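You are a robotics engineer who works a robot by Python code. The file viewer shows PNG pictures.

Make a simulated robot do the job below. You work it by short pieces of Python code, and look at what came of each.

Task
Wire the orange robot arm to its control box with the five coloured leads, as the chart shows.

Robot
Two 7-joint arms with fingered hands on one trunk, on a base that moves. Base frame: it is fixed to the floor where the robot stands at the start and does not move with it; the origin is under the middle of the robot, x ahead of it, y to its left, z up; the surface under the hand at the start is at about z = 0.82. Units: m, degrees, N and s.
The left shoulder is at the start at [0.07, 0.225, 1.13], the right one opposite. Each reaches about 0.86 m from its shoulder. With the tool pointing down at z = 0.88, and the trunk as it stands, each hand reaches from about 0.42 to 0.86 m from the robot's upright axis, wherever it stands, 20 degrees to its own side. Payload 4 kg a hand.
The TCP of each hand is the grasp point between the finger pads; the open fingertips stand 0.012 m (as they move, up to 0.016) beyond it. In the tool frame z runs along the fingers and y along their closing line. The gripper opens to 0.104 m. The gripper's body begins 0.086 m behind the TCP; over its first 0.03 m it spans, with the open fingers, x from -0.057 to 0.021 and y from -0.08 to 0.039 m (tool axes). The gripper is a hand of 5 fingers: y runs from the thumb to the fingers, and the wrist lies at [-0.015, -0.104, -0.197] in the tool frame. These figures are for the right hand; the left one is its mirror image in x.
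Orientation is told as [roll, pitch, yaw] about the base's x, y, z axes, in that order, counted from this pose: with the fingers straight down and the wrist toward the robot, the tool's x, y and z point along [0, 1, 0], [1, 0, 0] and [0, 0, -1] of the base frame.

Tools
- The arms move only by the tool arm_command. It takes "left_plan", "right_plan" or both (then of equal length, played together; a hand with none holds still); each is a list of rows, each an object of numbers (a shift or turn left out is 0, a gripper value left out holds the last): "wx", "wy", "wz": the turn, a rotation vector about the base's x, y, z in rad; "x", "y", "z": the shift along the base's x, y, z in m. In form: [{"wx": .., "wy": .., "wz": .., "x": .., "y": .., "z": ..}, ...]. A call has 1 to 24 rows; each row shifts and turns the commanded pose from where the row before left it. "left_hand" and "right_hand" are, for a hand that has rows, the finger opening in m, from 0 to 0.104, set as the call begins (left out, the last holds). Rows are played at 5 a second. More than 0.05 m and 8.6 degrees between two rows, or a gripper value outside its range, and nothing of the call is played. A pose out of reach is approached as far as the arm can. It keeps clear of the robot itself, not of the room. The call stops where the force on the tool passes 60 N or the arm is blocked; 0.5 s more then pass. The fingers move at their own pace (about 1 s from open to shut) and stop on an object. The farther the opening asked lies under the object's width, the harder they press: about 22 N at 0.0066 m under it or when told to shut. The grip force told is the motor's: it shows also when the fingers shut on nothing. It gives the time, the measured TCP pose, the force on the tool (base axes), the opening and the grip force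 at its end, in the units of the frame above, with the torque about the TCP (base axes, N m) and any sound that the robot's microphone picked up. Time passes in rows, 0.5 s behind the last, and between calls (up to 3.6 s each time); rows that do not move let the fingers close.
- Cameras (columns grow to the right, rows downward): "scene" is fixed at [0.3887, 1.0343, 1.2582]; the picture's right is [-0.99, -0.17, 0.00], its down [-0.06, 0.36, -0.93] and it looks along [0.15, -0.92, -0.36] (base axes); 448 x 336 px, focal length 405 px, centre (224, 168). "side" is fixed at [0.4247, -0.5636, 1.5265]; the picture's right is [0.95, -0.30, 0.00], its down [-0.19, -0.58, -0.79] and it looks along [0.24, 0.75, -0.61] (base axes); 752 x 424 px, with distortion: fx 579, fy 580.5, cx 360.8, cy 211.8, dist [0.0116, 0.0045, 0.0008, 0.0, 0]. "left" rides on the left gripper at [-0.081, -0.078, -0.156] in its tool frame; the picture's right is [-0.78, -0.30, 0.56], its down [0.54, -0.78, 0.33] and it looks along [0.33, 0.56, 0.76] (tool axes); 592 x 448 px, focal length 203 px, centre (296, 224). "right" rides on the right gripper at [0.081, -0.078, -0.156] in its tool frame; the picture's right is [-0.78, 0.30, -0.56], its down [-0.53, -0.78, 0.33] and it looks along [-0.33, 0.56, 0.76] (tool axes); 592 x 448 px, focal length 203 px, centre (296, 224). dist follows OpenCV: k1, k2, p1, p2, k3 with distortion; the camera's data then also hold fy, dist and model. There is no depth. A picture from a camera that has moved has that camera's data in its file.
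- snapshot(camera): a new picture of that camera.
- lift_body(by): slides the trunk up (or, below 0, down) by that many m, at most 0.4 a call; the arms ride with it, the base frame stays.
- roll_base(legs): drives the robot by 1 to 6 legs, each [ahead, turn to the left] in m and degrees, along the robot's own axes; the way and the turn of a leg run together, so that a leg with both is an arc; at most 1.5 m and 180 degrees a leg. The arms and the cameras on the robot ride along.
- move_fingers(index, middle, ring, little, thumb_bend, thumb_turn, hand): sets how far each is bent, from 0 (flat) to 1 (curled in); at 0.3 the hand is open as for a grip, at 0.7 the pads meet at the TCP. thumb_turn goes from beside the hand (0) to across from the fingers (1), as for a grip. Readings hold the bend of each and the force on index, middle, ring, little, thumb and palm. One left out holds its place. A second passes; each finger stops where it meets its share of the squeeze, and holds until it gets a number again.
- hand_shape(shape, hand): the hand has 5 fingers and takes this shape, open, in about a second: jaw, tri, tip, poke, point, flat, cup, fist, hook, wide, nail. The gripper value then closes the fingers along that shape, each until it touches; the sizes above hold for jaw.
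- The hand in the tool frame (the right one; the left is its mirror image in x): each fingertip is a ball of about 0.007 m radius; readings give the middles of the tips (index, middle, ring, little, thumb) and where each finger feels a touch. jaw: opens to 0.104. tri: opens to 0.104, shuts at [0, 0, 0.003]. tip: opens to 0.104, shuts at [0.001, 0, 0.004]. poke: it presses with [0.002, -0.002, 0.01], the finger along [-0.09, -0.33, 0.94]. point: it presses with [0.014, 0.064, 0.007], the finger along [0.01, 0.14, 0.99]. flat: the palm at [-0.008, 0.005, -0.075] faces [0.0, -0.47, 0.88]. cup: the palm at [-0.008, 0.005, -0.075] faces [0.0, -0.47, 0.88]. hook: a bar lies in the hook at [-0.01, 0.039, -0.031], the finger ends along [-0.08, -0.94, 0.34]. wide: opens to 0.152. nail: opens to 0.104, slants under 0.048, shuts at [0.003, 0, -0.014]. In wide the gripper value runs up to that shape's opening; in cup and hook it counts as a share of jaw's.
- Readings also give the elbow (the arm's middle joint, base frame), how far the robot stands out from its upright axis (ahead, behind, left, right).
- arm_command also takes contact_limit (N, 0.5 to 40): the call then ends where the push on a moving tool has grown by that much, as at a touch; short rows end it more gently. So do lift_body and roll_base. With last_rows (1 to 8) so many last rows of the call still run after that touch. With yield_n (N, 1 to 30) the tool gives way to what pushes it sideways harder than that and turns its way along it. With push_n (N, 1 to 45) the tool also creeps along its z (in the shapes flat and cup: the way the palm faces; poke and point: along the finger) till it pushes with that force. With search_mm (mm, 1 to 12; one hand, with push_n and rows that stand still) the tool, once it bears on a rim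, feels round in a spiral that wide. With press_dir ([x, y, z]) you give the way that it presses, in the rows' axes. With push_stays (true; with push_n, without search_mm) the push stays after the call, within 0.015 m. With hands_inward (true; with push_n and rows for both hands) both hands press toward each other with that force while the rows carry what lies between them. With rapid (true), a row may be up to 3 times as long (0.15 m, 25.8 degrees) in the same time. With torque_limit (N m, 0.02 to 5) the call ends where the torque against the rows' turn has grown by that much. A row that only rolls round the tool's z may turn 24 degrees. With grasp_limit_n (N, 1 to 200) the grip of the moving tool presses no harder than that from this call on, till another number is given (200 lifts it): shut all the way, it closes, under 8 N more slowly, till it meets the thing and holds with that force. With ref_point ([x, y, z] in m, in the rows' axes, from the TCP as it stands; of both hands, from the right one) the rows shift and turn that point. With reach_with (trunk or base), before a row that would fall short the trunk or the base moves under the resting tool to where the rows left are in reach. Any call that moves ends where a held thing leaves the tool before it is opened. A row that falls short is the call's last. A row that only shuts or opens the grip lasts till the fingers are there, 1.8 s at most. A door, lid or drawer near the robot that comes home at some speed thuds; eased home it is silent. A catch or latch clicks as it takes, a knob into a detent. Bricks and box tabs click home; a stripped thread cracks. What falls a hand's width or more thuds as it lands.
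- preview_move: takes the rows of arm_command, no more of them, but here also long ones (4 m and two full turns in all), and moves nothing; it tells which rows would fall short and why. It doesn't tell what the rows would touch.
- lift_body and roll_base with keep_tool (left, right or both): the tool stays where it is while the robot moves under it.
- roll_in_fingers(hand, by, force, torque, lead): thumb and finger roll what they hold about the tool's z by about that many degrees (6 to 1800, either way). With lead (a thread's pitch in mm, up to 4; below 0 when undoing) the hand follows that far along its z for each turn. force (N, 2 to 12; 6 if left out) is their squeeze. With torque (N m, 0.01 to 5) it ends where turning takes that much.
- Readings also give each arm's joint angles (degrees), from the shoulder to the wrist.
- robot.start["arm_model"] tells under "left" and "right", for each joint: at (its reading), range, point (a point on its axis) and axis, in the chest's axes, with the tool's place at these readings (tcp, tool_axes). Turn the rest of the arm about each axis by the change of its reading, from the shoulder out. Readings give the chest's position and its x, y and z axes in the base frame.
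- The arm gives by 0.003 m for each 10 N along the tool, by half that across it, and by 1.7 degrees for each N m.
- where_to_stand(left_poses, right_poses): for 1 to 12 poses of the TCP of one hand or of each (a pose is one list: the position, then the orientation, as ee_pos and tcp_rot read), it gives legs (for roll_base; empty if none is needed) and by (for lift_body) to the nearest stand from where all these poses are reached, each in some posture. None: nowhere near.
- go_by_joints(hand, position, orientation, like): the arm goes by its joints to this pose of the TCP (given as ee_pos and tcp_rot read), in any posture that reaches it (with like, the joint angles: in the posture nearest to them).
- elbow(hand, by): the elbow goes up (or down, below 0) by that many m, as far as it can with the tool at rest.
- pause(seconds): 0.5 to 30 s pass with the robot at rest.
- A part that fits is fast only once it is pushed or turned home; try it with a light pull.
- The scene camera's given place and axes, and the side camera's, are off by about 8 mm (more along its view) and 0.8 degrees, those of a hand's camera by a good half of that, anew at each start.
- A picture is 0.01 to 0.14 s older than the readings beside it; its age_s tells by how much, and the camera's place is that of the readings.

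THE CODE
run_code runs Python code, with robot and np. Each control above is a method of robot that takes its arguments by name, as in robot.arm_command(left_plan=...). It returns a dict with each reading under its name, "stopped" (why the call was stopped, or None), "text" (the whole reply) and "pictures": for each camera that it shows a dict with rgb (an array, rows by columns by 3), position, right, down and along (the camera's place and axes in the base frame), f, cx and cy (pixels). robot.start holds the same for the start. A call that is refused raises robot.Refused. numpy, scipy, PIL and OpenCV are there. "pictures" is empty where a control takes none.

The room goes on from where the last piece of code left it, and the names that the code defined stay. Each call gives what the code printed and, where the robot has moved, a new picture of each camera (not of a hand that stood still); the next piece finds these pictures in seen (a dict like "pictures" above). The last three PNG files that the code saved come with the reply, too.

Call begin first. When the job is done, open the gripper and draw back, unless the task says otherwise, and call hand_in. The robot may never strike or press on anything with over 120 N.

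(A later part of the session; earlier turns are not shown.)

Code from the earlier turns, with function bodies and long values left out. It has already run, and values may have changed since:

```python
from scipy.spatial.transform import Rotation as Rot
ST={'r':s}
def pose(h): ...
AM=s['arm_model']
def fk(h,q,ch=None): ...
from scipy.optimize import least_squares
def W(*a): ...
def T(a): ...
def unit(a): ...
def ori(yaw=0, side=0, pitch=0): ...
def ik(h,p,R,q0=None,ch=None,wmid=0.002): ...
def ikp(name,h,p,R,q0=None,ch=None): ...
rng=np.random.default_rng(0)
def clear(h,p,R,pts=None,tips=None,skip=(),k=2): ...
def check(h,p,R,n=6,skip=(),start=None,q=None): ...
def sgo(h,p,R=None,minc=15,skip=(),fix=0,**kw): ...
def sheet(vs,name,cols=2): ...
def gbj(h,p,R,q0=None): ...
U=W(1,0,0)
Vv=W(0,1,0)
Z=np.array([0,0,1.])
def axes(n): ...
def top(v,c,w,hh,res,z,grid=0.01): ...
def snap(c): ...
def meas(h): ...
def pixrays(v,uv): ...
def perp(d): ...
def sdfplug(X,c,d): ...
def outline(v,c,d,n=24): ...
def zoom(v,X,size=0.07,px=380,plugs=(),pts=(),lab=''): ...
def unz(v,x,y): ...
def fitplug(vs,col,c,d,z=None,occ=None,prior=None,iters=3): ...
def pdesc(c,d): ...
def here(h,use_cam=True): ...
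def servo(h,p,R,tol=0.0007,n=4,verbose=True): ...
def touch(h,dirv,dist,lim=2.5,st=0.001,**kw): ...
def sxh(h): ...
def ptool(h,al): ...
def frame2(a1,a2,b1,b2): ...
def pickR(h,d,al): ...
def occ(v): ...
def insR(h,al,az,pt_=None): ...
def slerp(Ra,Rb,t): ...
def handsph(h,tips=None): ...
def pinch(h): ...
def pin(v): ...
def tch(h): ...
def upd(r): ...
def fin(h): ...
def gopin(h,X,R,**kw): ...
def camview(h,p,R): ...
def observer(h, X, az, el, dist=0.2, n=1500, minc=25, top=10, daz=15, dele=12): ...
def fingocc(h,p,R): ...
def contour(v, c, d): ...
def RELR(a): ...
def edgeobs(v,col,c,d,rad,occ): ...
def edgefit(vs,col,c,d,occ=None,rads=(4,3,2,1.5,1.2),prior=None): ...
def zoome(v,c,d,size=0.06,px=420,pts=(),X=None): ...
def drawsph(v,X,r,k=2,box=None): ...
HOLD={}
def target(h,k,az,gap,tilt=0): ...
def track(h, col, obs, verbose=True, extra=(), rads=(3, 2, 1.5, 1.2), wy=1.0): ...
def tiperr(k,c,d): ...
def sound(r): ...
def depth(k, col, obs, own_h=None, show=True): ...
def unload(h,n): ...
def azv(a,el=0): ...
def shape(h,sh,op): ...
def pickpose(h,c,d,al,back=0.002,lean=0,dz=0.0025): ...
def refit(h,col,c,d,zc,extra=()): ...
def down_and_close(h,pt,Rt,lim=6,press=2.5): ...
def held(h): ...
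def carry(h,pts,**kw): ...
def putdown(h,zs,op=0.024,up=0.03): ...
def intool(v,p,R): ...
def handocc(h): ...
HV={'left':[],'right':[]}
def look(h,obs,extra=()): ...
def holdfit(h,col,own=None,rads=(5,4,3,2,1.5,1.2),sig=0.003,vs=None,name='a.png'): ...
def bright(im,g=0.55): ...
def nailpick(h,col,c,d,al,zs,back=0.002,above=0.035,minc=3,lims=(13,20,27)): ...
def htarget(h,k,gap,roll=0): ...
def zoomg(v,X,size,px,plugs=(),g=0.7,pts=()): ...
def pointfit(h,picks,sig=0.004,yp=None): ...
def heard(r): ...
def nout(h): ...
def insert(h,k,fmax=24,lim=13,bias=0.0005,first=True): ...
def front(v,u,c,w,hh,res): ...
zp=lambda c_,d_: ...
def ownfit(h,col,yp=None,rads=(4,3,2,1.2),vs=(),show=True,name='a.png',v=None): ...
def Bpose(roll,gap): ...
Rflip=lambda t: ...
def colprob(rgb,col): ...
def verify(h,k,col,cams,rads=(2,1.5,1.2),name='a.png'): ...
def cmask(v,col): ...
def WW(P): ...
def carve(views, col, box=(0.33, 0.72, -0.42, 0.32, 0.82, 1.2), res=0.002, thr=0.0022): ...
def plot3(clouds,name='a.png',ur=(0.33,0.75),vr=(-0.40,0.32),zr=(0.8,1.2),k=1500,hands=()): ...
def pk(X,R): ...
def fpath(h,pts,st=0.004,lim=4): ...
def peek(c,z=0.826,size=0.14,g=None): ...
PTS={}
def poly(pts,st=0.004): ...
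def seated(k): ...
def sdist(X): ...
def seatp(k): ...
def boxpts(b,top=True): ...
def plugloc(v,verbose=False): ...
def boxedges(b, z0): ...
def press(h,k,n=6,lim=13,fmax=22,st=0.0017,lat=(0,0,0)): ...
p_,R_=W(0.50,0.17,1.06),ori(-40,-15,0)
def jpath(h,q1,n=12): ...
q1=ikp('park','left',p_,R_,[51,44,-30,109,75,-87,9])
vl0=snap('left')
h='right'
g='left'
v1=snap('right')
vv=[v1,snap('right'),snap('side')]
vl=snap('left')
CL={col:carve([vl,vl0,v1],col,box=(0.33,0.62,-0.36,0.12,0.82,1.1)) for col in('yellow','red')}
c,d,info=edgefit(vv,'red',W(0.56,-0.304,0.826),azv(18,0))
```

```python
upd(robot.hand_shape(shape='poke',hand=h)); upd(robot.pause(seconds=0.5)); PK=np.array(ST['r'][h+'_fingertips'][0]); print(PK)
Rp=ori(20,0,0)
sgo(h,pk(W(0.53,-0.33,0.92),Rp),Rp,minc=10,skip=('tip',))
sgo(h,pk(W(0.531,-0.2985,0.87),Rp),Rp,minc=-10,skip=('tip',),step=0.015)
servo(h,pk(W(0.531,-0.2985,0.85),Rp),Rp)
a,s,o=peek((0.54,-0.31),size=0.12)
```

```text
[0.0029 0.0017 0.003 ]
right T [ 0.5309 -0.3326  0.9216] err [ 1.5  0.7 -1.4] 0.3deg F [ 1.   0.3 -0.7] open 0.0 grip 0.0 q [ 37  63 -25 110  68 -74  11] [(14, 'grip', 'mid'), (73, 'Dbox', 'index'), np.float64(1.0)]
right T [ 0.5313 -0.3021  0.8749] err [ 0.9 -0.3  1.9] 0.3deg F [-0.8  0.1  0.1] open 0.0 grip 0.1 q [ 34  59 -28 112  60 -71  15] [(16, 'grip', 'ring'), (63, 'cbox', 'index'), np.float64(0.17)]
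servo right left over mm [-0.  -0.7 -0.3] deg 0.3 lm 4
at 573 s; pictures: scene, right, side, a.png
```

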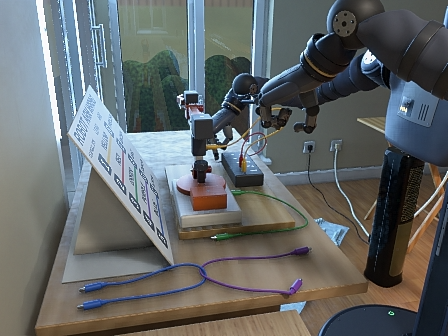

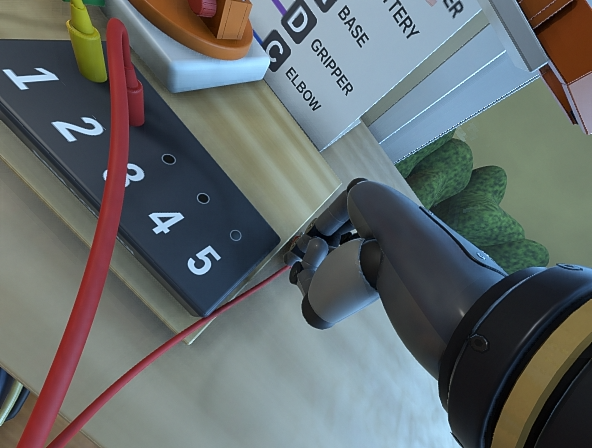

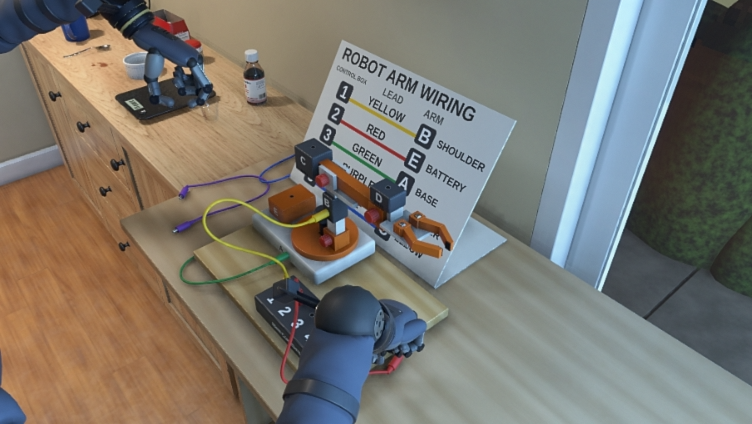

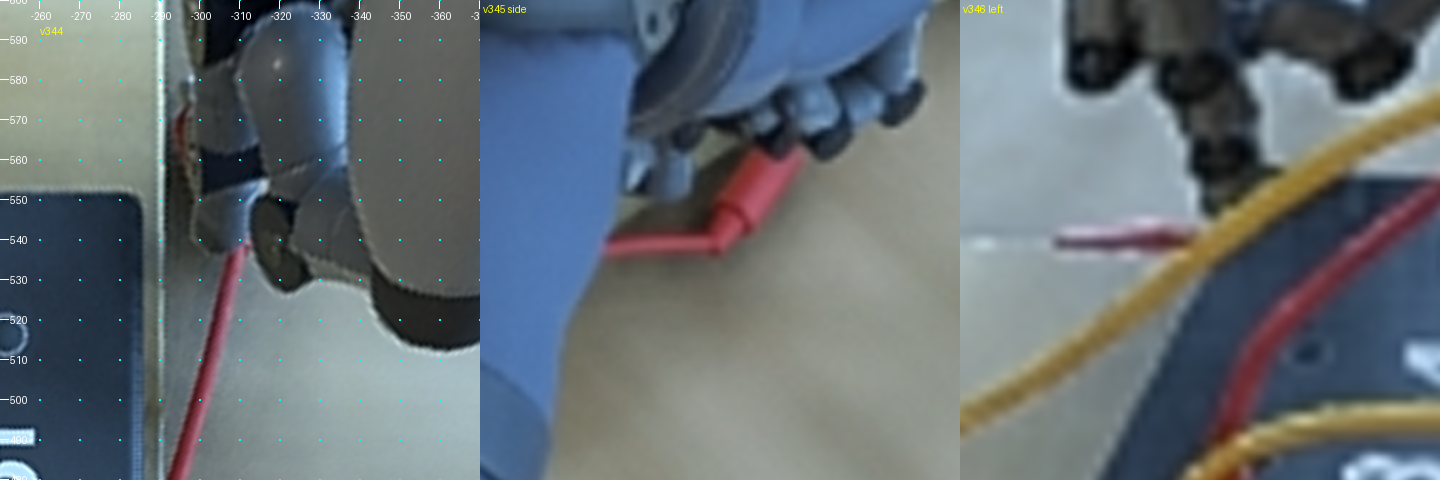

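```python
fpath(h,[W(0.534,-0.2988,0.84),W(0.534,-0.2992,0.8295)],st=0.002,lim=2.5)
fpath(h,[W(0.535,-0.315,0.829),W(0.536,-0.345,0.829)],lim=3)
a,s,o=peek((0.54,-0.33),size=0.12)
```

```text
finger [ 0.5336 -0.2993  0.8302] F [-0.2  0.4 -0.9] [0.0, 0.0, 0.1, 0.0, 0.0, 0.0]
finger [ 0.536  -0.3438  0.8291] F [-0.2 -0.5  1. ] [0.0, 0.1, 0.1, 0.0, 0.1, 0.0]
at 578 s; pictures: scene, right, side, a.png
```

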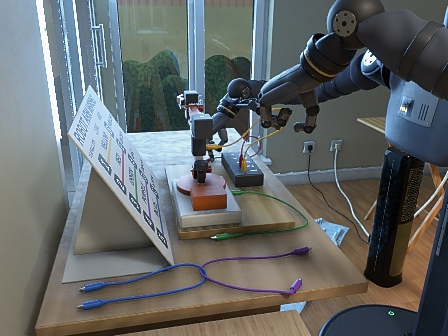

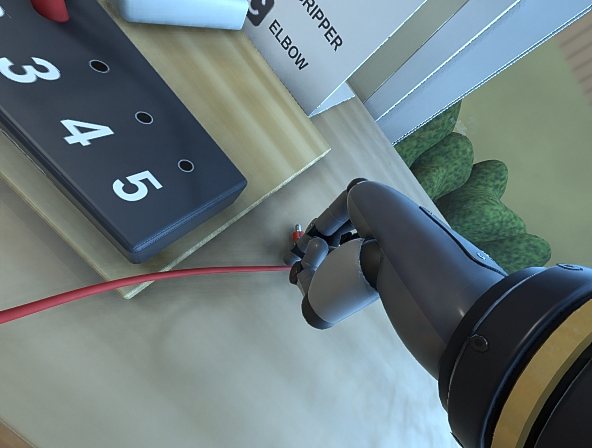

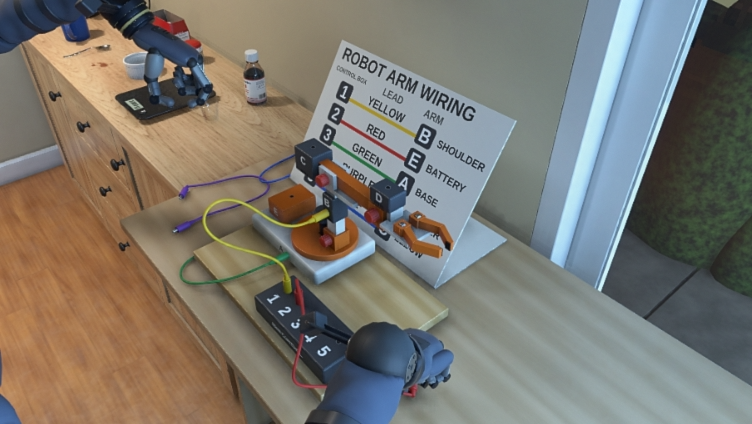

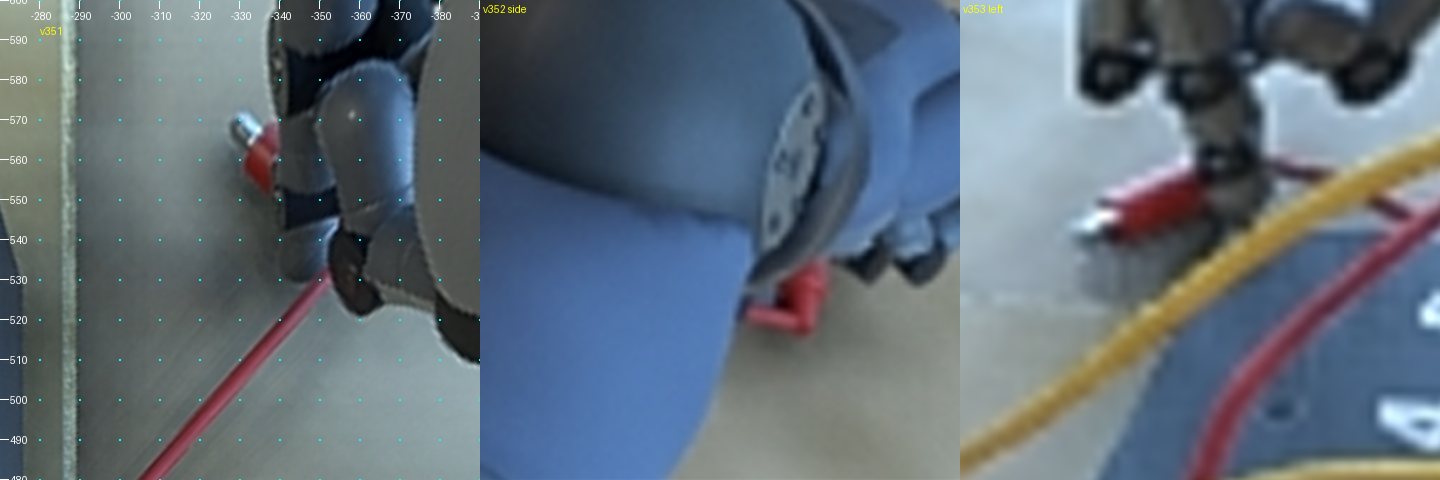

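```python
fpath(h,[W(0.535,-0.342,0.831),W(0.533,-0.341,0.85)],lim=3)
sgo(h,W(0.52,-0.40,0.94),ori(0,15,0),minc=-5,skip=('tip',))
shape(h,'nail',0.022)
vv=[snap(h),snap('side'),snap(g)]
c,d,info=edgefit(vv,'red',W(0.554,-0.346,0.826),azv(50,0),rads=(8,6,4,3,2,1.2)); print(pdesc(c,d),info); R2=(c,d)
sheet([zoome(v,c,d,0.12,450) for v in vv],'a.png',3)
for al in(60,66):
    p,R=pickpose(h,c,d,al); q,e,mg,pts=ik(h,p,R); print('pick',al,q.round(0),round(e,1),round(mg),clear(h,p,R,pts,skip=('tip',),k=4))
```

```text
finger [ 0.5332 -0.3413  0.8496] F [-0.  -0.5 -0.3] [0.0, 0.0, 0.1, 0.0, 0.0, 0.0]
right T [ 0.5215 -0.4     0.9405] err [1.5 0.  0.5] 0.1deg F [ 0.1  0.9 -0.7] open 0.0 grip 0.0 q [ 27  75 -16 104  80 -66  23] [(45, 'grip', 'index'), (64, 'table', 'mid'), np.float64(0.33)]
c [ 0.553  -0.3411  0.8233] d [ 0.864  0.503 -0.033] az 30.2 el -1.9 n [64, 3, 65] med 0.16 tipsd 0.59mm angsd 1.5 bias [ 0.03 -0.22 -0.34]
pick 60 [ 15.  47. -22. 115.  12. -80. 102.] 0.0 29 [(-1, 'table', 'c_little'), (10, 'board', 'thumb'), (21, 'cbox', 'thumb'), (57, 'grip', 'cam')]
pick 66 [ 27.  54. -37. 114.  19. -84. 108.] 0.0 30 [(2, 'table', 'index'), (10, 'board', 'thumb'), (19, 'cbox', 'thumb'), (42, 'grip', 'cam')]
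at 584 s; pictures: scene, right, side, a.png
```

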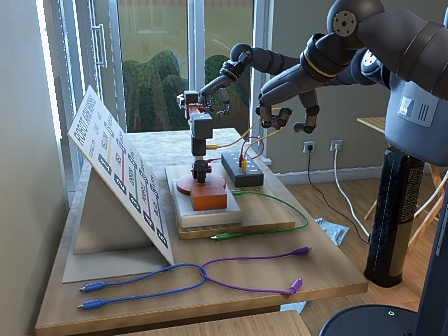

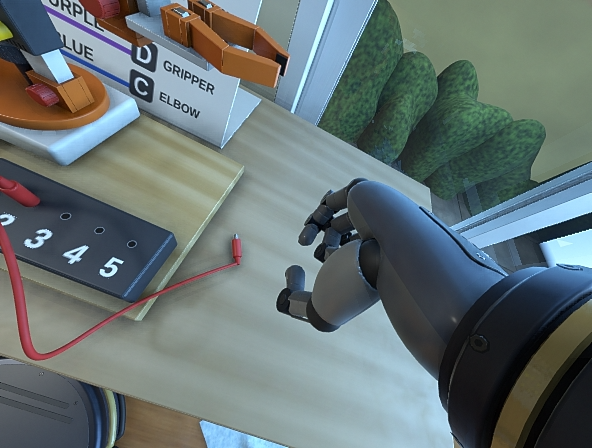

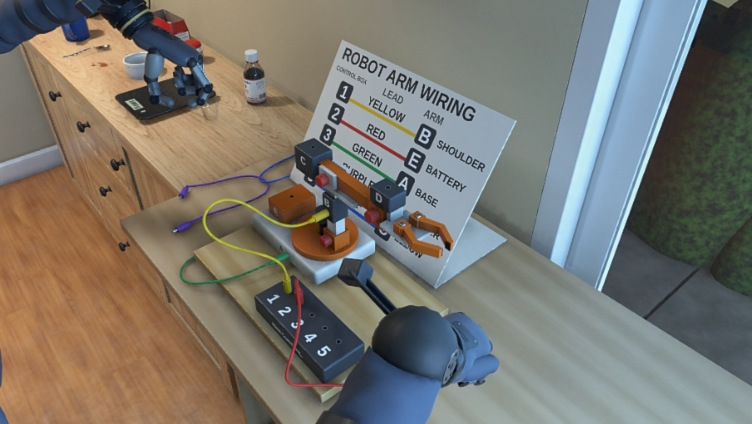

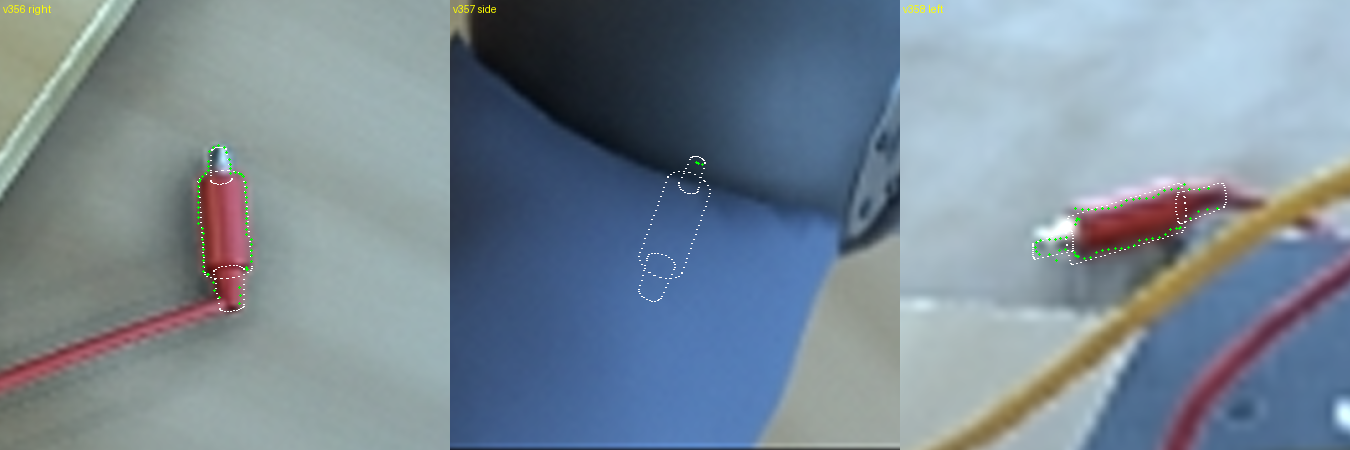

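```python
c,d,a=refit(h,'red',*R2,0.826); al=66
pt,Rt=pickpose(h,c,d,al)
print(check(h,pt+Z*0.05-Vv*0.03-U*0.02,Rt,skip=('tip',)))
sgo(h,pt+Z*0.05-Vv*0.03-U*0.02,Rt,minc=15,skip=('tip',))
nailpick(h,'red',c,d,al,0.82,above=0.03,lims=(10,14))
```

```text
refit c [ 0.5521 -0.3413  0.826 ] d [ 0.861  0.508 -0.003] az 30.5 el -0.2 moved [-0.9 -0.2  2.7] n [66] med 0.20 tipsd 0.44mm angsd 0.7 bias [-0.02] lm 6
([(53, 'cbox', 'thumb'), (55, 'table', 'index'), np.float64(1.0)], 24, np.float64(0.0), array([ 43.,  70., -52., 120.,  32., -80., 115.]))
right T [ 0.5346 -0.3722  0.864 ] err [ 0.7 -1.1 -0. ] 0.4deg F [ 0.   0.1 -0.1] open 0.0227 grip 0.1 q [ 22  58 -23 120  25 -88 101] [(53, 'cbox', 'thumb'), (55, 'table', 'index'), np.float64(1.0)]
right T [ 0.5556 -0.3398  0.8467] err [1.6 1.3 2.7] 0.3deg F [-1.3 -0.8 -0.7] open 0.0227 grip 0.0 q [ 26  51 -28 116  20 -90 100] [(21, 'cbox', 'thumb'), (23, 'board', 'thumb'), np.float64(1.0)]
right T [ 0.5515 -0.342   0.8278] err [-2.4 -1.  -2.2] 0.3deg F [ 1.1 -0.2  0.1] open 0.0227 grip 0.1 q [ 24  52 -30 115  18 -87 102] [(13, 'board', 'thumb'), (20, 'cbox', 'thumb'), np.float64(1.0)]
refit c [ 0.551  -0.3387  0.826 ] d [0.917 0.399 0.001] az 23.5 el 0.0 moved [-1.1  2.6  0. ] n [31, 0] med 0.10 tipsd 0.29mm angsd 0.8 bias [-0.55] lm 0
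servo right left over mm [-0.  -0.8  0.9] deg 0.4 lm 0
STOPPED: stopped in row 11 (right hand): the force on the tool changed by as much as was asked; the commanded pose now lies on the row's line, as far along as 
t 592.4 right open 0.0221 grip 0.1 ff [0.0, 0.1, 0.0, 0.0, 1.8, 0.1] tips [[3.4, 18.5, -13.8], [2.3, -19.1, -15.4]] F [-0.3 -0.5  2. ] touch [None, None, None, None, [-1.6, -20.7, -7.9]]
pinch z over target mm [-0.6  1.7  0. ]
t 594.5 right open 0.0067 grip 5.3 ff [5.9, 0.0, 0.0, 0.0, 5.4, 0.0] tips [[3.8, 9.0, -13.9], [2.5, -13.6, -16.5]] F [ 1.4 -0.7  2.9] touch [[2.9, 5.9, -13.6], None, None, None, [1.8, -7.5, -14.2]]
t 595.4 right open 0.0066 grip 2.7 ff [2.6, 0.1, 0.0, 0.1, 2.5, 0.0] tips [[3.8, 9.0, -13.9], [2.8, -13.3, -14.7]] F [-1.4 -0.1 -0.4] touch [[3.3, 3.8, -13.3], None, None, None, [1.8, -7.8, -13.3]]
t 596.9 right open 0.0052 grip 6.7 ff [5.2, 0.1, 0.1, 0.0, 4.8, 0.1] tips [[4.5, 7.3, -12.8], [2.8, -13.3, -14.7]] F [-0.6 -0.1 -0.8] touch [[2.8, 3.7, -13.5], None, None, None, [2.1, -7.1, -13.3]]
hold [  4.1   0.6 -12.3] [0.916 0.003 0.401]
at 597 s; pictures: scene, right, side, a.png
```

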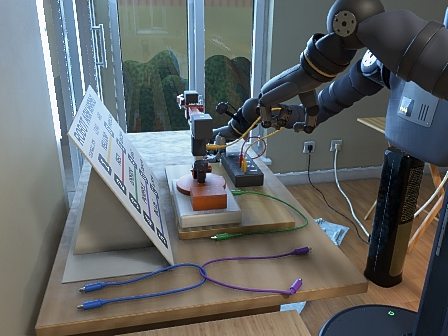

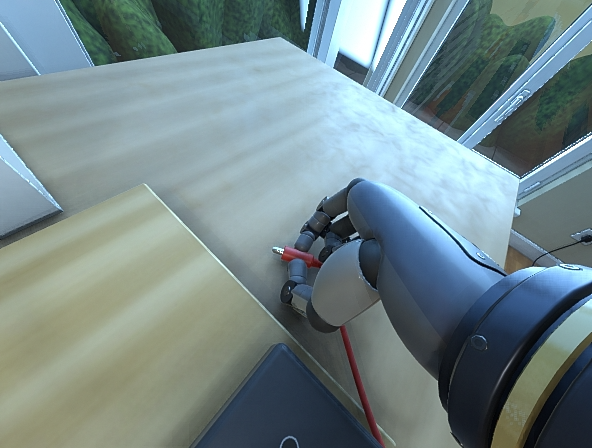

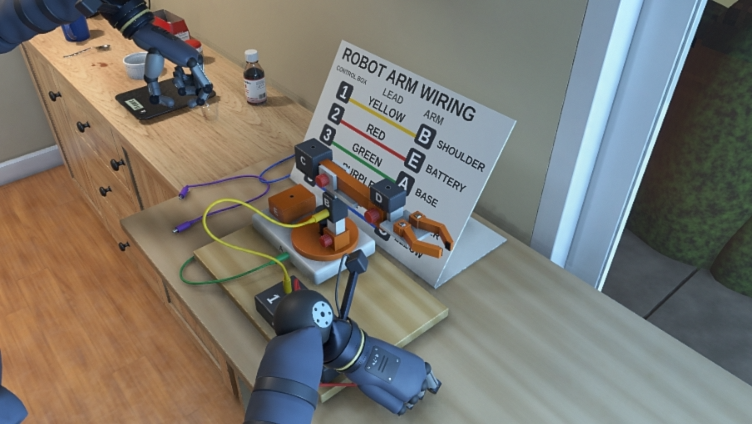

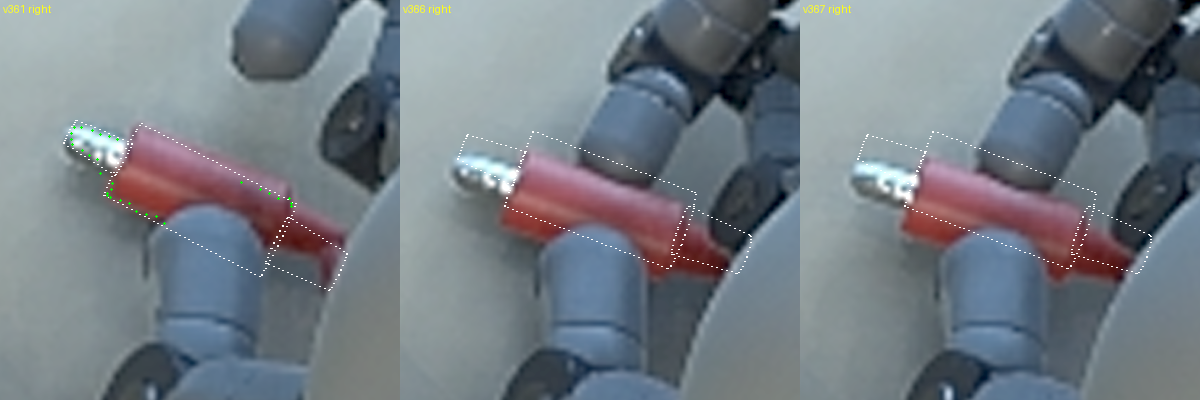

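```python
ct,dt=HOLD[h]; HOLD[h]=(np.array([0.0045,-0.0018,-0.012]),dt)
def sim(h,pts,skip=('tip',)):
    st=pose(h); q=None
    for X,R in pts:
        R=st[1] if R is None else R; p=X-R@pinch(h); c=check(h,p,R,n=6,skip=skip,start=st,q=q); q=c[3]; st=(p,R); print(T(X).round(2),c)
R0_=pose(h)[1]; RE=lambda az:target(h,'E',az,0)[1]
path=[(W(0.535,-0.36,0.875),None),(W(0.49,-0.37,0.96),slerp(R0_,RE(-10),0.3)),(W(0.49,-0.33,1.06),slerp(R0_,RE(-10),0.65)),(W(0.50,-0.22,1.15),RE(-10)),(W(0.53,-0.06,1.16),RE(-25)),(W(0.565,0.05,1.13),RE(-40)),(W(0.585,0.08,1.05),RE(-42)),(W(0.595,0.075,0.96),RE(-42)),(W(0.615,0.039,0.94),RE(-42))]
sim(h,path)
```

```text
[ 0.54 -0.36  0.88] ([(16, 'table', 'index'), (17, 'board', 'thumb'), np.float64(0.17)], 23, np.float64(0.0), array([ 52.,  66., -62., 119.,  30., -88., 123.]))
[ 0.49 -0.37  0.96] ([(50, 'cbox', 'thumb'), (61, 'board', 'thumb'), np.float64(0.17)], 7, np.float64(0.0), array([ 38.,  81., -47., 137.,  15., -79.,  89.]))
[ 0.49 -0.33  1.06] ([(66, 'grip', 'index'), (121, 'cbox', 'thumb'), np.float64(0.33)], 2, np.float64(0.0), array([ 32.,  94., -31., 142.,  19., -49.,  45.]))
[ 0.5  -0.22  1.15] ([(85, 'grip', 'index'), (90, 'Dbox', 'index'), np.float64(0.17)], 2, np.float64(0.0), array([ 81.,  74., -53., 134.,  68., -52., -35.]))
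[ 0.53 -0.06  1.16] ([(105, 'yelc', 'cam'), (121, 'Cbox', 'index'), np.float64(1.0)], 9, np.float64(0.0), array([112.,  34., -87., 125.,  43., -79.,   8.]))
[0.56 0.05 1.13] ([(25, 'other', 'index'), (105, 'Cbox', 'thumb'), np.float64(1.0)], 22, np.float64(0.0), array([ 118.,    4., -100.,  101.,   45.,  -88.,   26.]))
[0.58 0.08 1.05] ([(-11, 'other', 'palm'), (73, 'Cbox', 'thumb'), np.float64(1.0)], 21, np.float64(0.0), array([ 103.,   -2., -100.,   93.,   32.,  -92.,   26.]))
[0.6  0.08 0.96] ([(-34, 'yelc', 'fore'), (32, 'other', 'palm'), np.float64(1.0)], 20, np.float64(0.0), array([ 65.,  -2., -77.,  91.,  -7., -93.,   2.]))
[0.62 0.04 0.94] ([(-29, 'yelc', 'fore'), (38, 'other', 'palm'), np.float64(0.17)], 22, np.float64(0.0), array([ 57.,   2., -69.,  92., -13., -87.,  -5.]))
at 597 s; pictures: none, as the robot has not moved
```

```python
sgo(g,W(0.62,0.31,1.02),ori(-70,-15,-10),minc=15)
path=[(W(0.54,-0.365,0.865),None),(W(0.545,-0.42,0.95),slerp(R0_,RE(-20),0.25)),(W(0.56,-0.42,1.06),slerp(R0_,RE(-20),0.55)),(W(0.58,-0.32,1.15),slerp(R0_,RE(-20),0.85)),(W(0.57,-0.2,1.17),RE(-20)),(W(0.56,-0.06,1.16),RE(-35)),(W(0.565,0.05,1.12),RE(-48)),(W(0.585,0.08,1.04),RE(-48)),(W(0.595,0.075,0.96),RE(-48)),(W(0.615,0.039,0.94),RE(-48))]
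sim(h,path)
```

```text
left T [0.6205 0.31   1.0203] err [0.5 0.  0.3] 0.1deg F [-0.  -0.9  0.8] open 0.0211 grip 0.1 q [ 86  40 -61  40 117 -99 -59] [(152, 'bottle', 'c_little'), (176, 'chart', 'c_little'), np.float64(1.0)]
[ 0.54 -0.36  0.86] ([(15, 'table', 'index'), (17, 'board', 'thumb'), np.float64(0.17)], 22, np.float64(0.0), array([ 47.,  65., -57., 117.,  28., -87., 121.]))
[ 0.55 -0.42  0.95] ([(48, 'grip', 'cam'), (55, 'table', 'thumb'), np.float64(0.17)], 23, np.float64(0.0), array([ 50.,  77., -55., 121.,  23., -75.,  88.]))
[ 0.56 -0.42  1.06] ([(75, 'grip', 'index'), (123, 'Dbox', 'cam'), np.float64(0.5)], 21, np.float64(0.0), array([ 52.,  83., -44., 122.,  29., -56.,  41.]))
[ 0.58 -0.32  1.15] ([(69, 'grip', 'index'), (124, 'Dbox', 'index'), np.float64(0.33)], 21, np.float64(0.0), array([ 78.,  73., -54., 120.,  50., -54., -12.]))
[ 0.57 -0.2   1.17] ([(92, 'Dbox', 'index'), (111, 'grip', 'thumb'), np.float64(0.33)], 21, np.float64(0.0), array([ 93.,  59., -65., 122.,  54., -62., -24.]))
[ 0.56 -0.06  1.16] ([(90, 'yelc', 'cam'), (112, 'Cbox', 'index'), np.float64(0.83)], 21, np.float64(0.0), array([115.,  28., -93., 117.,  43., -83.,  14.]))
[0.56 0.05 1.12] ([(94, 'Cbox', 'index'), (119, 'arm', 'thumb'), np.float64(0.5)], 22, np.float64(0.0), array([ 120.,   -1., -104.,   96.,   49.,  -92.,   32.]))
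[0.58 0.08 1.04] ([(73, 'yelc', 'fore'), (76, 'Cbox', 'thumb'), np.float64(1.0)], 17, np.float64(0.0), array([ 103.,   -6., -102.,   89.,   34.,  -95.,   30.]))
[0.6  0.08 0.96] ([(-34, 'yelc', 'fore'), (54, 'E', 'thumb'), np.float64(1.0)], 17, np.float64(0.0), array([ 71.,  -4., -83.,  86.,  -2., -98.,  10.]))
[0.62 0.04 0.94] ([(-36, 'yelc', 'fore'), (50, 'E', 'thumb'), np.float64(0.17)], 18, np.float64(0.0), array([ 56.,  -2., -68.,  88., -17., -91.,  -4.]))
at 599 s; pictures: scene, left, side
```

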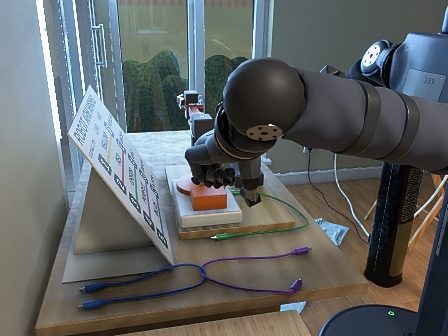

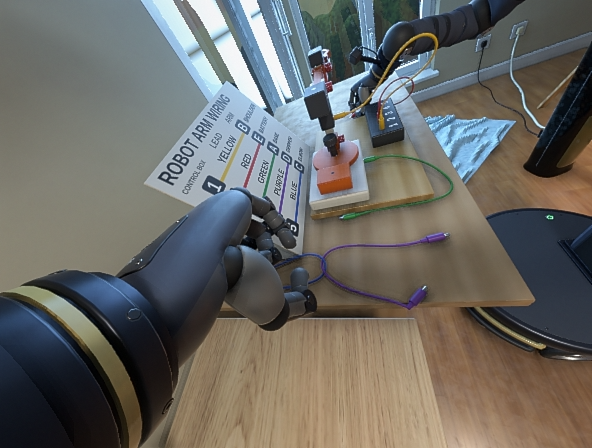

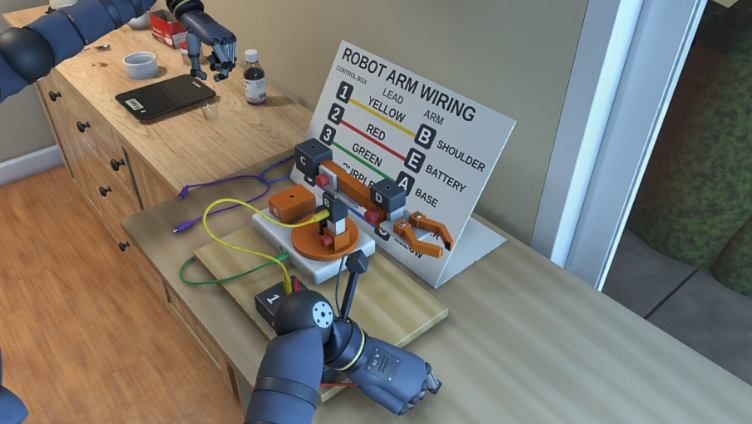

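```python
path=[(W(0.54,-0.365,0.865),None),(W(0.535,-0.42,0.95),slerp(R0_,RE(-20),0.25)),(W(0.54,-0.41,1.06),slerp(R0_,RE(-20),0.55)),(W(0.55,-0.32,1.14),slerp(R0_,RE(-20),0.85)),(W(0.55,-0.2,1.17),RE(-20))]
ok=carry(h,path)
HV[h]=[]; own=look(h,g,('side',)); holdfit(h,'red',own)
```

```text
right T [ 0.5446 -0.3632  0.851 ] err [1.  1.1 0.5] 0.1deg F [-0.  -0.3 -1.3] open 0.0052 grip 6.9 q [ 25  52 -26 117  18 -95 105] [(15, 'table', 'index'), (17, 'board', 'thumb'), np.float64(0.17)]
right T [ 0.5385 -0.4225  0.9371] err [-1.1  1.8  0.6] 0.3deg F [-0.2 -0.2  1.2] open 0.0052 grip 6.8 q [ 26  72 -27 124  21 -78  80] [(49, 'grip', 'cam'), (56, 'table', 'thumb'), np.float64(0.17)]
right T [ 0.5473 -0.4199  1.0482] err [-1.  -2.1 -2. ] 0.5deg F [-0.3  0.6 -0.4] open 0.0051 grip 5.9 q [ 34  85 -26 127  28 -58  43] [(73, 'grip', 'index'), (146, 'Dbox', 'cam'), np.float64(0.67)]
right T [ 0.5634 -0.3246  1.1348] err [1.1 1.9 0.1] 0.5deg F [ 0.   0.  -0.8] open 0.0051 grip 5.9 q [ 57  72 -30 126  50 -60 -16] [(67, 'grip', 'index'), (122, 'Dbox', 'index'), np.float64(0.33)]
right T [ 0.5633 -0.2039  1.1676] err [-0.5  0.4  1.2] 0.1deg F [0.5 0.4 0.2] open 0.0051 grip 6.0 q [ 74  52 -40 126  51 -75 -32] [(87, 'Dbox', 'index'), (110, 'grip', 'index'), np.float64(0.33)]
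t 610.0 right open 0.0051 grip 6.0 ff [5.0, 0.1, 0.0, 0.0, 4.5, 0.0] tips [[4.5, 7.3, -12.8], [2.8, -13.3, -14.7]] F [0.5 0.4 0.2] touch [[3.7, 4.0, -13.4], None, None, None, [2.5, -7.5, -14.0]]
lm 11 [15, 14]
hold [ 3.6 -0.3 -6.9] [0.856 0.058 0.514] alpha 59.0 tip moved [-2.3  2.8  7.6] n [0, 25, 25] med 0.17 tipsd 0.70mm angsd 1.4 bias [-0.21 -0.55]
at 610 s; pictures: scene, right, side, a.png
```

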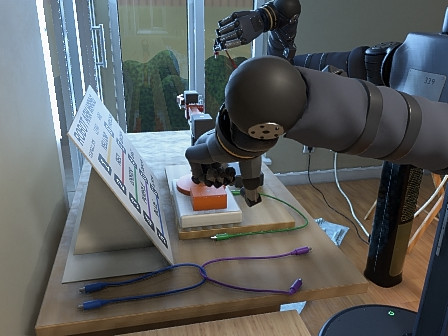

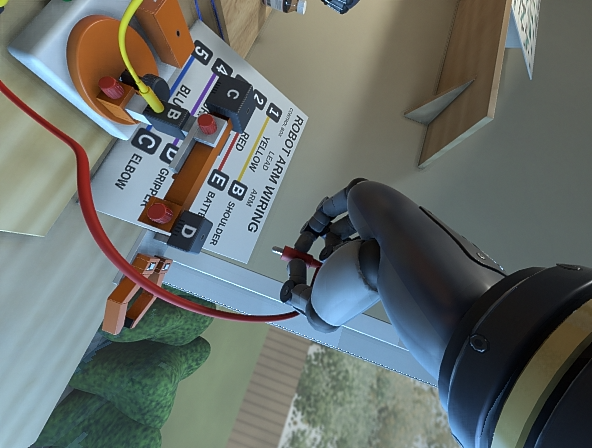

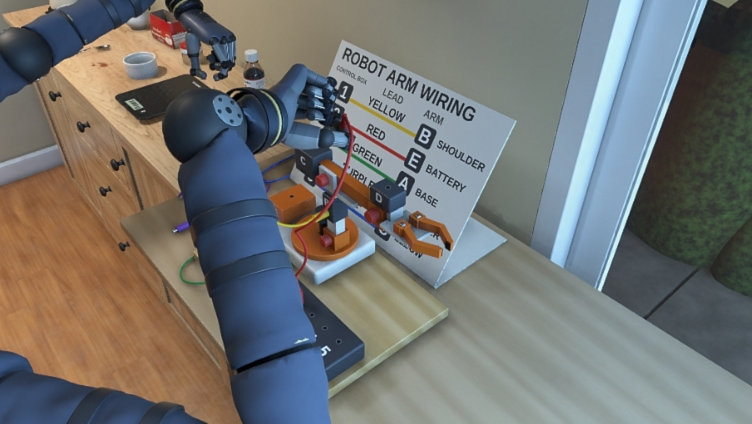

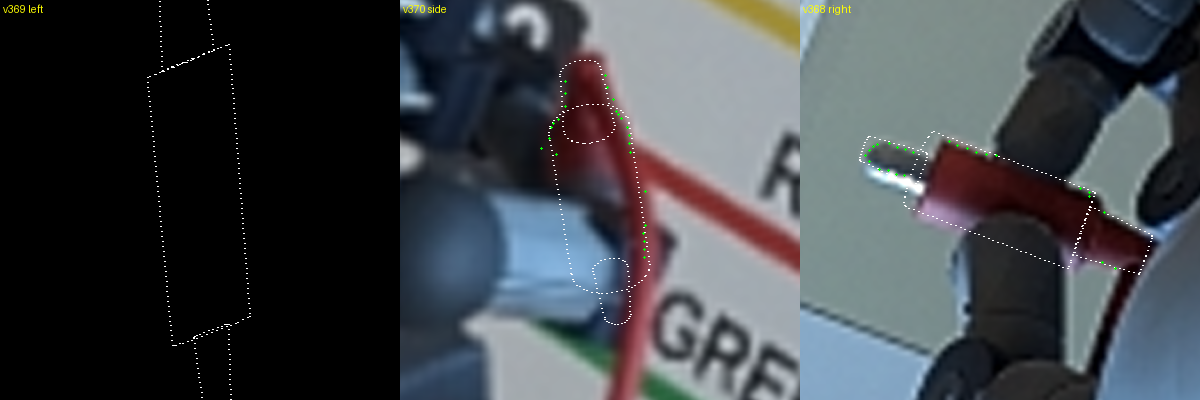

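```python
HOLD[h]=(np.array([0.0042,-0.0018,-0.012]),unit([0.916,0,0.401]))
ok=carry(h,[(W(0.55,-0.06,1.15),RE(-35)),(W(0.56,0.05,1.10),RE(-46)),(W(0.575,0.075,1.04),RE(-46))])
print(ST['r']['right_elbow'] if 'right_elbow' in ST['r'] else [k for k in ST['r'] if 'elb' in k])
HV[h]=[]; own=look(h,g,()); holdfit(h,'red',own,rads=(3,2,1.5,1.2))
```

```text
right T [ 0.5618 -0.0688  1.1473] err [-0.4 -1.1  0.9] 0.3deg F [0.2 1.4 0.7] open 0.0045 grip 6.6 q [  83   21  -60  120   24 -102  -10] [(88, 'yelc', 'cam'), (107, 'Cbox', 'index'), np.float64(0.83)]
right T [0.5729 0.0397 1.0964] err [ 2.3 -0.4  0. ] 0.4deg F [ 0.1 -0.4 -1.4] open 0.0045 grip 6.9 q [  84   -1  -73   99   10 -109    1] [(83, 'Cbox', 'index'), (106, 'yelc', 'thumb'), np.float64(0.5)]
right T [0.5847 0.0674 1.0371] err [-0.8  2.3  0.7] 0.3deg F [-0.2  0.1  0.4] open 0.0045 grip 6.6 q [  85   -3  -85   93   13 -103   13] [(61, 'yelc', 'fore'), (82, 'Cbox', 'thumb'), np.float64(0.17)]
t 617.2 right open 0.0045 grip 6.6 ff [6.1, 0.0, 0.0, 0.0, 5.6, 0.0] tips [[4.5, 7.3, -12.8], [2.8, -13.3, -14.7]] F [-0.2  0.1  0.4] touch [[2.1, 3.3, -10.0], None, None, None, [2.6, -7.2, -10.5]]
[0.4411, -0.0282, 1.0984]
lm 18 [14]
hold [ 3.4 -1.8 -8.8] [ 0.933 -0.03   0.359] alpha 69.0 tip moved [-0.4 -0.7  2.3] n [0, 36] med 0.15 tipsd 4.49mm angsd 6.8 bias [-0.5]
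at 617 s; pictures: scene, right, side, a.png
```

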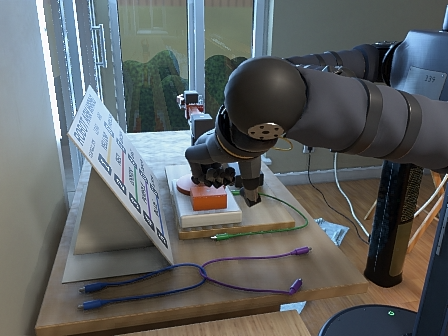

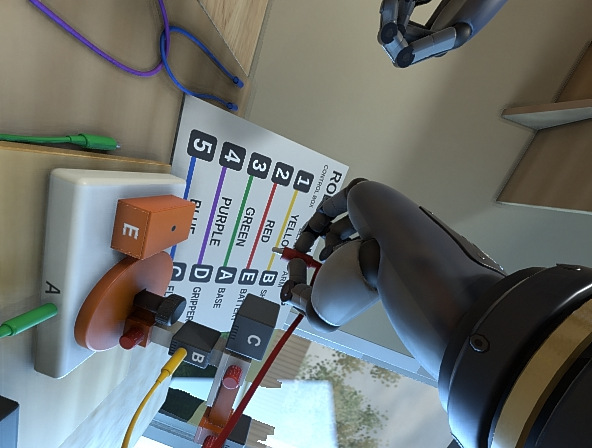

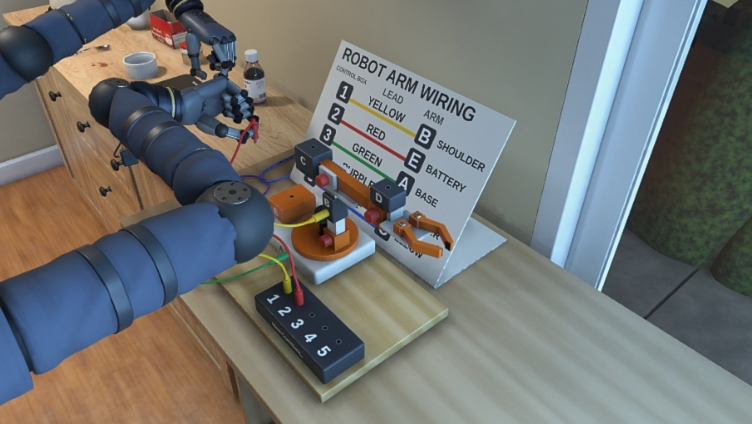

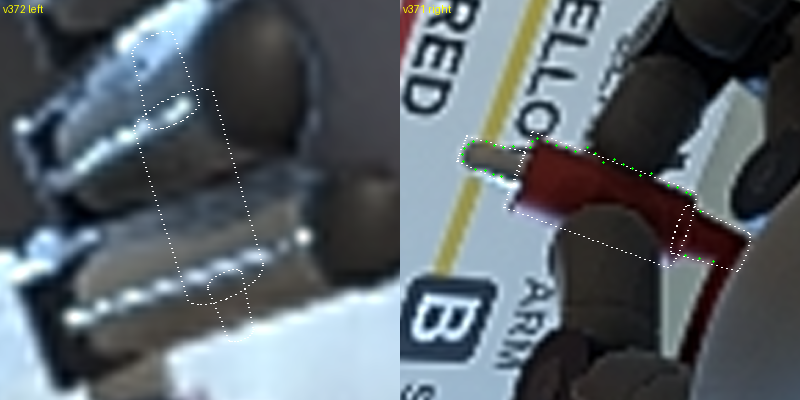

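```python
def iksw(h,p,R,ez,q0=None):
    rg=np.array(AM[h]['range']); q0=np.clip(np.array(ST['r'][h+'_joint angles'] if q0 is None else q0,float),rg[:,0]+1,rg[:,1]-1)
    def f(q):
        a,b,pts,_=fk(h,q); return np.r_[(a-p)*10,Rot.from_matrix(b@R.T).as_rotvec()*2,(pts[3][2]-ez)*0.3]
    o=least_squares(f,q0,bounds=(rg[:,0],rg[:,1]),x_scale=30,max_nfev=80); a,b,pts,_=fk(h,o.x)
    return o.x,np.linalg.norm(a-p)*1000,np.min(np.minimum(o.x-rg[:,0],rg[:,1]-o.x)),pts
HOLD[h]=(np.array([0.0034,-0.0018,-0.0092]),unit([0.925,-0.02,0.38]))
for X in(W(0.575,0.075,1.04),W(0.52,0.09,1.03),W(0.52,0.09,0.96),W(0.59,0.075,0.96),W(0.615,0.039,0.918)):
    R=RE(-46); p=X-R@pinch(h); q=None
    for ez in(1.10,1.05,1.0,0.96,0.93,0.9):
        q,e,mg,pts=iksw(h,p,R,ez,q); print(T(X).round(2),ez,q.round(0),round(e),round(mg),T(pts[3]).round(2),clear(h,p,R,pts,skip=('tip',),k=2))
```

```text
[0.57 0.08 1.04] 1.1 [  85.   -3.  -86.   93.   12. -103.   14.] 0 12 [ 0.4  -0.19  1.1 ] [(17, 'yelc', 'fore'), (76, 'Cbox', 'thumb')]
[0.57 0.08 1.04] 1.05 [  76.   -4.  -77.   93.    0. -104.    4.] 0 11 [ 0.39 -0.18  1.05] [(-4, 'yelc', 'fore'), (76, 'Cbox', 'thumb')]
[0.57 0.08 1.04] 1.0 [  66.   -7.  -67.   93.  -12. -103.   -8.] 0 12 [ 0.37 -0.16  1.  ] [(-15, 'yelc', 'fore'), (76, 'Cbox', 'thumb')]
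[0.57 0.08 1.04] 0.96 [  57.  -12.  -59.   93.  -24. -100.  -18.] 0 11 [ 0.34 -0.14  0.96] [(0, 'yelc', 'fore'), (73, 'cbox', 'elbow')]
[0.57 0.08 1.04] 0.93 [ 48. -18. -51.  93. -34. -95. -27.] 0 5 [ 0.31 -0.11  0.93] [(31, 'yelc', 'fore'), (65, 'table', 'elbow')]
[0.57 0.08 1.04] 0.9 [ 42. -23. -45.  93. -42. -89. -34.] 0 0 [ 0.28 -0.08  0.91] [(56, 'yelc', 'fore'), (71, 'table', 'elbow')]
[0.52 0.09 1.03] 1.1 [  85.   -6.  -89.   99.   13. -112.   19.] 0 3 [ 0.39 -0.17  1.1 ] [(20, 'yelc', 'fore'), (115, 'other', 'wrist')]
[0.52 0.09 1.03] 1.05 [  76.   -7.  -81.   99.    1. -113.    8.] 0 2 [ 0.38 -0.16  1.05] [(-2, 'yelc', 'fore'), (110, 'plug2', 'elbow')]
[0.52 0.09 1.03] 1.0 [  66.   -9.  -73.   99.  -12. -112.   -4.] 0 3 [ 0.37 -0.15  1.  ] [(-11, 'yelc', 'fore'), (86, 'cbox', 'elbow')]
[0.52 0.09 1.03] 0.96 [  57.  -13.  -66.   99.  -24. -109.  -14.] 0 6 [ 0.34 -0.14  0.96] [(12, 'yelc', 'fore'), (74, 'cbox', 'elbow')]
[0.52 0.09 1.03] 0.93 [  49.  -16.  -61.   99.  -33. -105.  -22.] 0 7 [ 0.31 -0.11  0.93] [(42, 'yelc', 'fore'), (63, 'table', 'elbow')]
[0.52 0.09 1.03] 0.9 [ 38. -23. -53.  99. -45. -97. -32.] 0 0 [ 0.26 -0.08  0.9 ] [(75, 'table', 'elbow'), (87, 'yelc', 'fore')]
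[0.52 0.09 0.96] 1.1 [  86.   -7. -101.   97.   16. -108.   32.] 0 7 [ 0.39 -0.16  1.1 ] [(9, 'yelc', 'fore'), (76, 'E', 'index')]
[0.52 0.09 0.96] 1.05 [  76.   -6.  -94.   97.    5. -110.   21.] 0 5 [ 0.39 -0.17  1.05] [(-7, 'yelc', 'fore'), (76, 'E', 'index')]
[0.52 0.09 0.96] 1.0 [  67.   -6.  -85.   97.   -8. -109.   11.] 0 6 [ 0.37 -0.17  1.  ] [(-6, 'yelc', 'fore'), (76, 'E', 'index')]
[0.52 0.09 0.96] 0.96 [  58.   -7.  -78.   97.  -18. -107.    1.] 0 8 [ 0.35 -0.16  0.96] [(13, 'yelc', 'fore'), (68, 'cbox', 'elbow')]
[0.52 0.09 0.96] 0.93 [  51.   -9.  -73.   97.  -26. -105.   -6.] 0 10 [ 0.32 -0.15  0.93] [(36, 'yelc', 'fore'), (57, 'table', 'elbow')]
[0.52 0.09 0.96] 0.9 [  43.  -12.  -66.   97.  -35. -100.  -14.] 0 11 [ 0.29 -0.14  0.9 ] [(51, 'table', 'elbow'), (67, 'yelc', 'fore')]
[0.59 0.08 0.96] 1.1 [  86.   -4. -100.   89.   15.  -96.   28.] 0 19 [ 0.4  -0.19  1.1 ] [(-13, 'yelc', 'fore'), (54, 'E', 'thumb')]
[0.59 0.08 0.96] 1.05 [ 76.  -3. -91.  89.   4. -98.  18.] 0 17 [ 0.39 -0.19  1.05] [(-29, 'yelc', 'fore'), (54, 'E', 'thumb')]
[0.59 0.08 0.96] 1.0 [ 67.  -3. -80.  89.  -8. -97.   7.] 0 18 [ 0.37 -0.19  1.  ] [(-32, 'yelc', 'fore'), (54, 'E', 'thumb')]
[0.59 0.08 0.96] 0.96 [ 58.  -6. -72.  89. -18. -95.  -2.] 0 17 [ 0.35 -0.17  0.96] [(-10, 'yelc', 'fore'), (54, 'E', 'thumb')]
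[0.59 0.08 0.96] 0.93 [ 51.  -8. -64.  89. -26. -92. -10.] 0 15 [ 0.33 -0.16  0.93] [(13, 'yelc', 'fore'), (54, 'E', 'thumb')]
[0.59 0.08 0.96] 0.9 [ 42. -13. -55.  89. -37. -87. -19.] 0 10 [ 0.29 -0.13  0.9 ] [(45, 'yelc', 'fore'), (53, 'table', 'elbow')]
[0.62 0.04 0.92] 1.1 [  86.    0. -108.   88.   15.  -90.   34.] 0 23 [ 0.4  -0.21  1.1 ] [(-26, 'yelc', 'fore'), (7, 'E', 'index')]
[0.62 0.04 0.92] 1.05 [ 77.   3. -97.  88.   4. -91.  24.] 0 24 [ 0.39 -0.22  1.05] [(-31, 'yelc', 'fore'), (7, 'E', 'index')]
[0.62 0.04 0.92] 1.0 [ 67.   3. -86.  88.  -6. -91.  13.] 0 24 [ 0.37 -0.22  1.  ] [(-32, 'yelc', 'fore'), (7, 'E', 'index')]
[0.62 0.04 0.92] 0.96 [ 59.   2. -76.  88. -15. -90.   5.] 0 25 [ 0.35 -0.22  0.96] [(-20, 'yelc', 'fore'), (7, 'E', 'index')]
[0.62 0.04 0.92] 0.93 [ 52.  -1. -69.  88. -22. -87.  -3.] 0 22 [ 0.33 -0.2   0.93] [(-2, 'yelc', 'fore'), (7, 'E', 'index')]
[0.62 0.04 0.92] 0.9 [ 44.  -4. -59.  88. -30. -83. -11.] 0 19 [ 0.31 -0.18  0.9 ] [(7, 'E', 'index'), (23, 'yelc', 'fore')]
at 617 s; pictures: none, as the robot has not moved
```

```python
ok=carry(h,[(W(0.54,0.085,1.04),RE(-40))],minc=-15)
for i in range(2):
    r=upd(robot.elbow(hand=h,by=-0.075)); print(r['stopped'],T(np.array(r['right_elbow'])),r['right_joint angles']); fin(h)
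```

```text
right T [0.5523 0.0745 1.0344] err [ 0.8 -1.6 -2.3] 0.1deg F [ 0.4  0.  -0.4] open 0.0045 grip 6.5 q [  88   -2  -89  102   15 -104   17] [(76, 'yelc', 'fore'), (82, 'Cbox', 'thumb'), np.float64(0.17)]
t 618.1 right open 0.0045 grip 6.5 ff [6.1, 0.0, 0.1, 0.0, 5.6, 0.0] tips [[4.5, 7.3, -12.8], [2.8, -13.3, -14.7]] F [ 0.4  0.  -0.4] touch [[1.5, 3.3, -9.6], None, None, None, [3.2, -7.0, -11.3]]
None [ 0.3875 -0.1867  1.0442] [74.6, -3.1, -78.3, 101.6, 0.8, -105.8, 3.5]
t 619.2 right open 0.0041 grip 5.9 ff [6.3, 0.0, 0.1, 0.0, 5.7, 0.1] tips [[4.5, 7.3, -12.8], [2.8, -13.3, -14.7]] F [0.7 0.1 0. ] touch [[1.4, 3.7, -9.7], None, None, None, [3.1, -6.6, -10.2]]
None [ 0.3555 -0.1657  0.974 ] [60.5, -7.7, -66.2, 101.6, -15.3, -103.9, -13.0]
t 620.2 right open 0.0041 grip 6.3 ff [6.7, 0.1, 0.0, 0.1, 6.2, 0.0] tips [[4.5, 7.3, -12.8], [2.7, -11.7, -15.0]] F [-0.2 -0.3 -0.8] touch [[1.8, 3.3, -10.1], None, None, None, [3.8, -6.3, -10.9]]
at 620 s; pictures: scene, right, side
```

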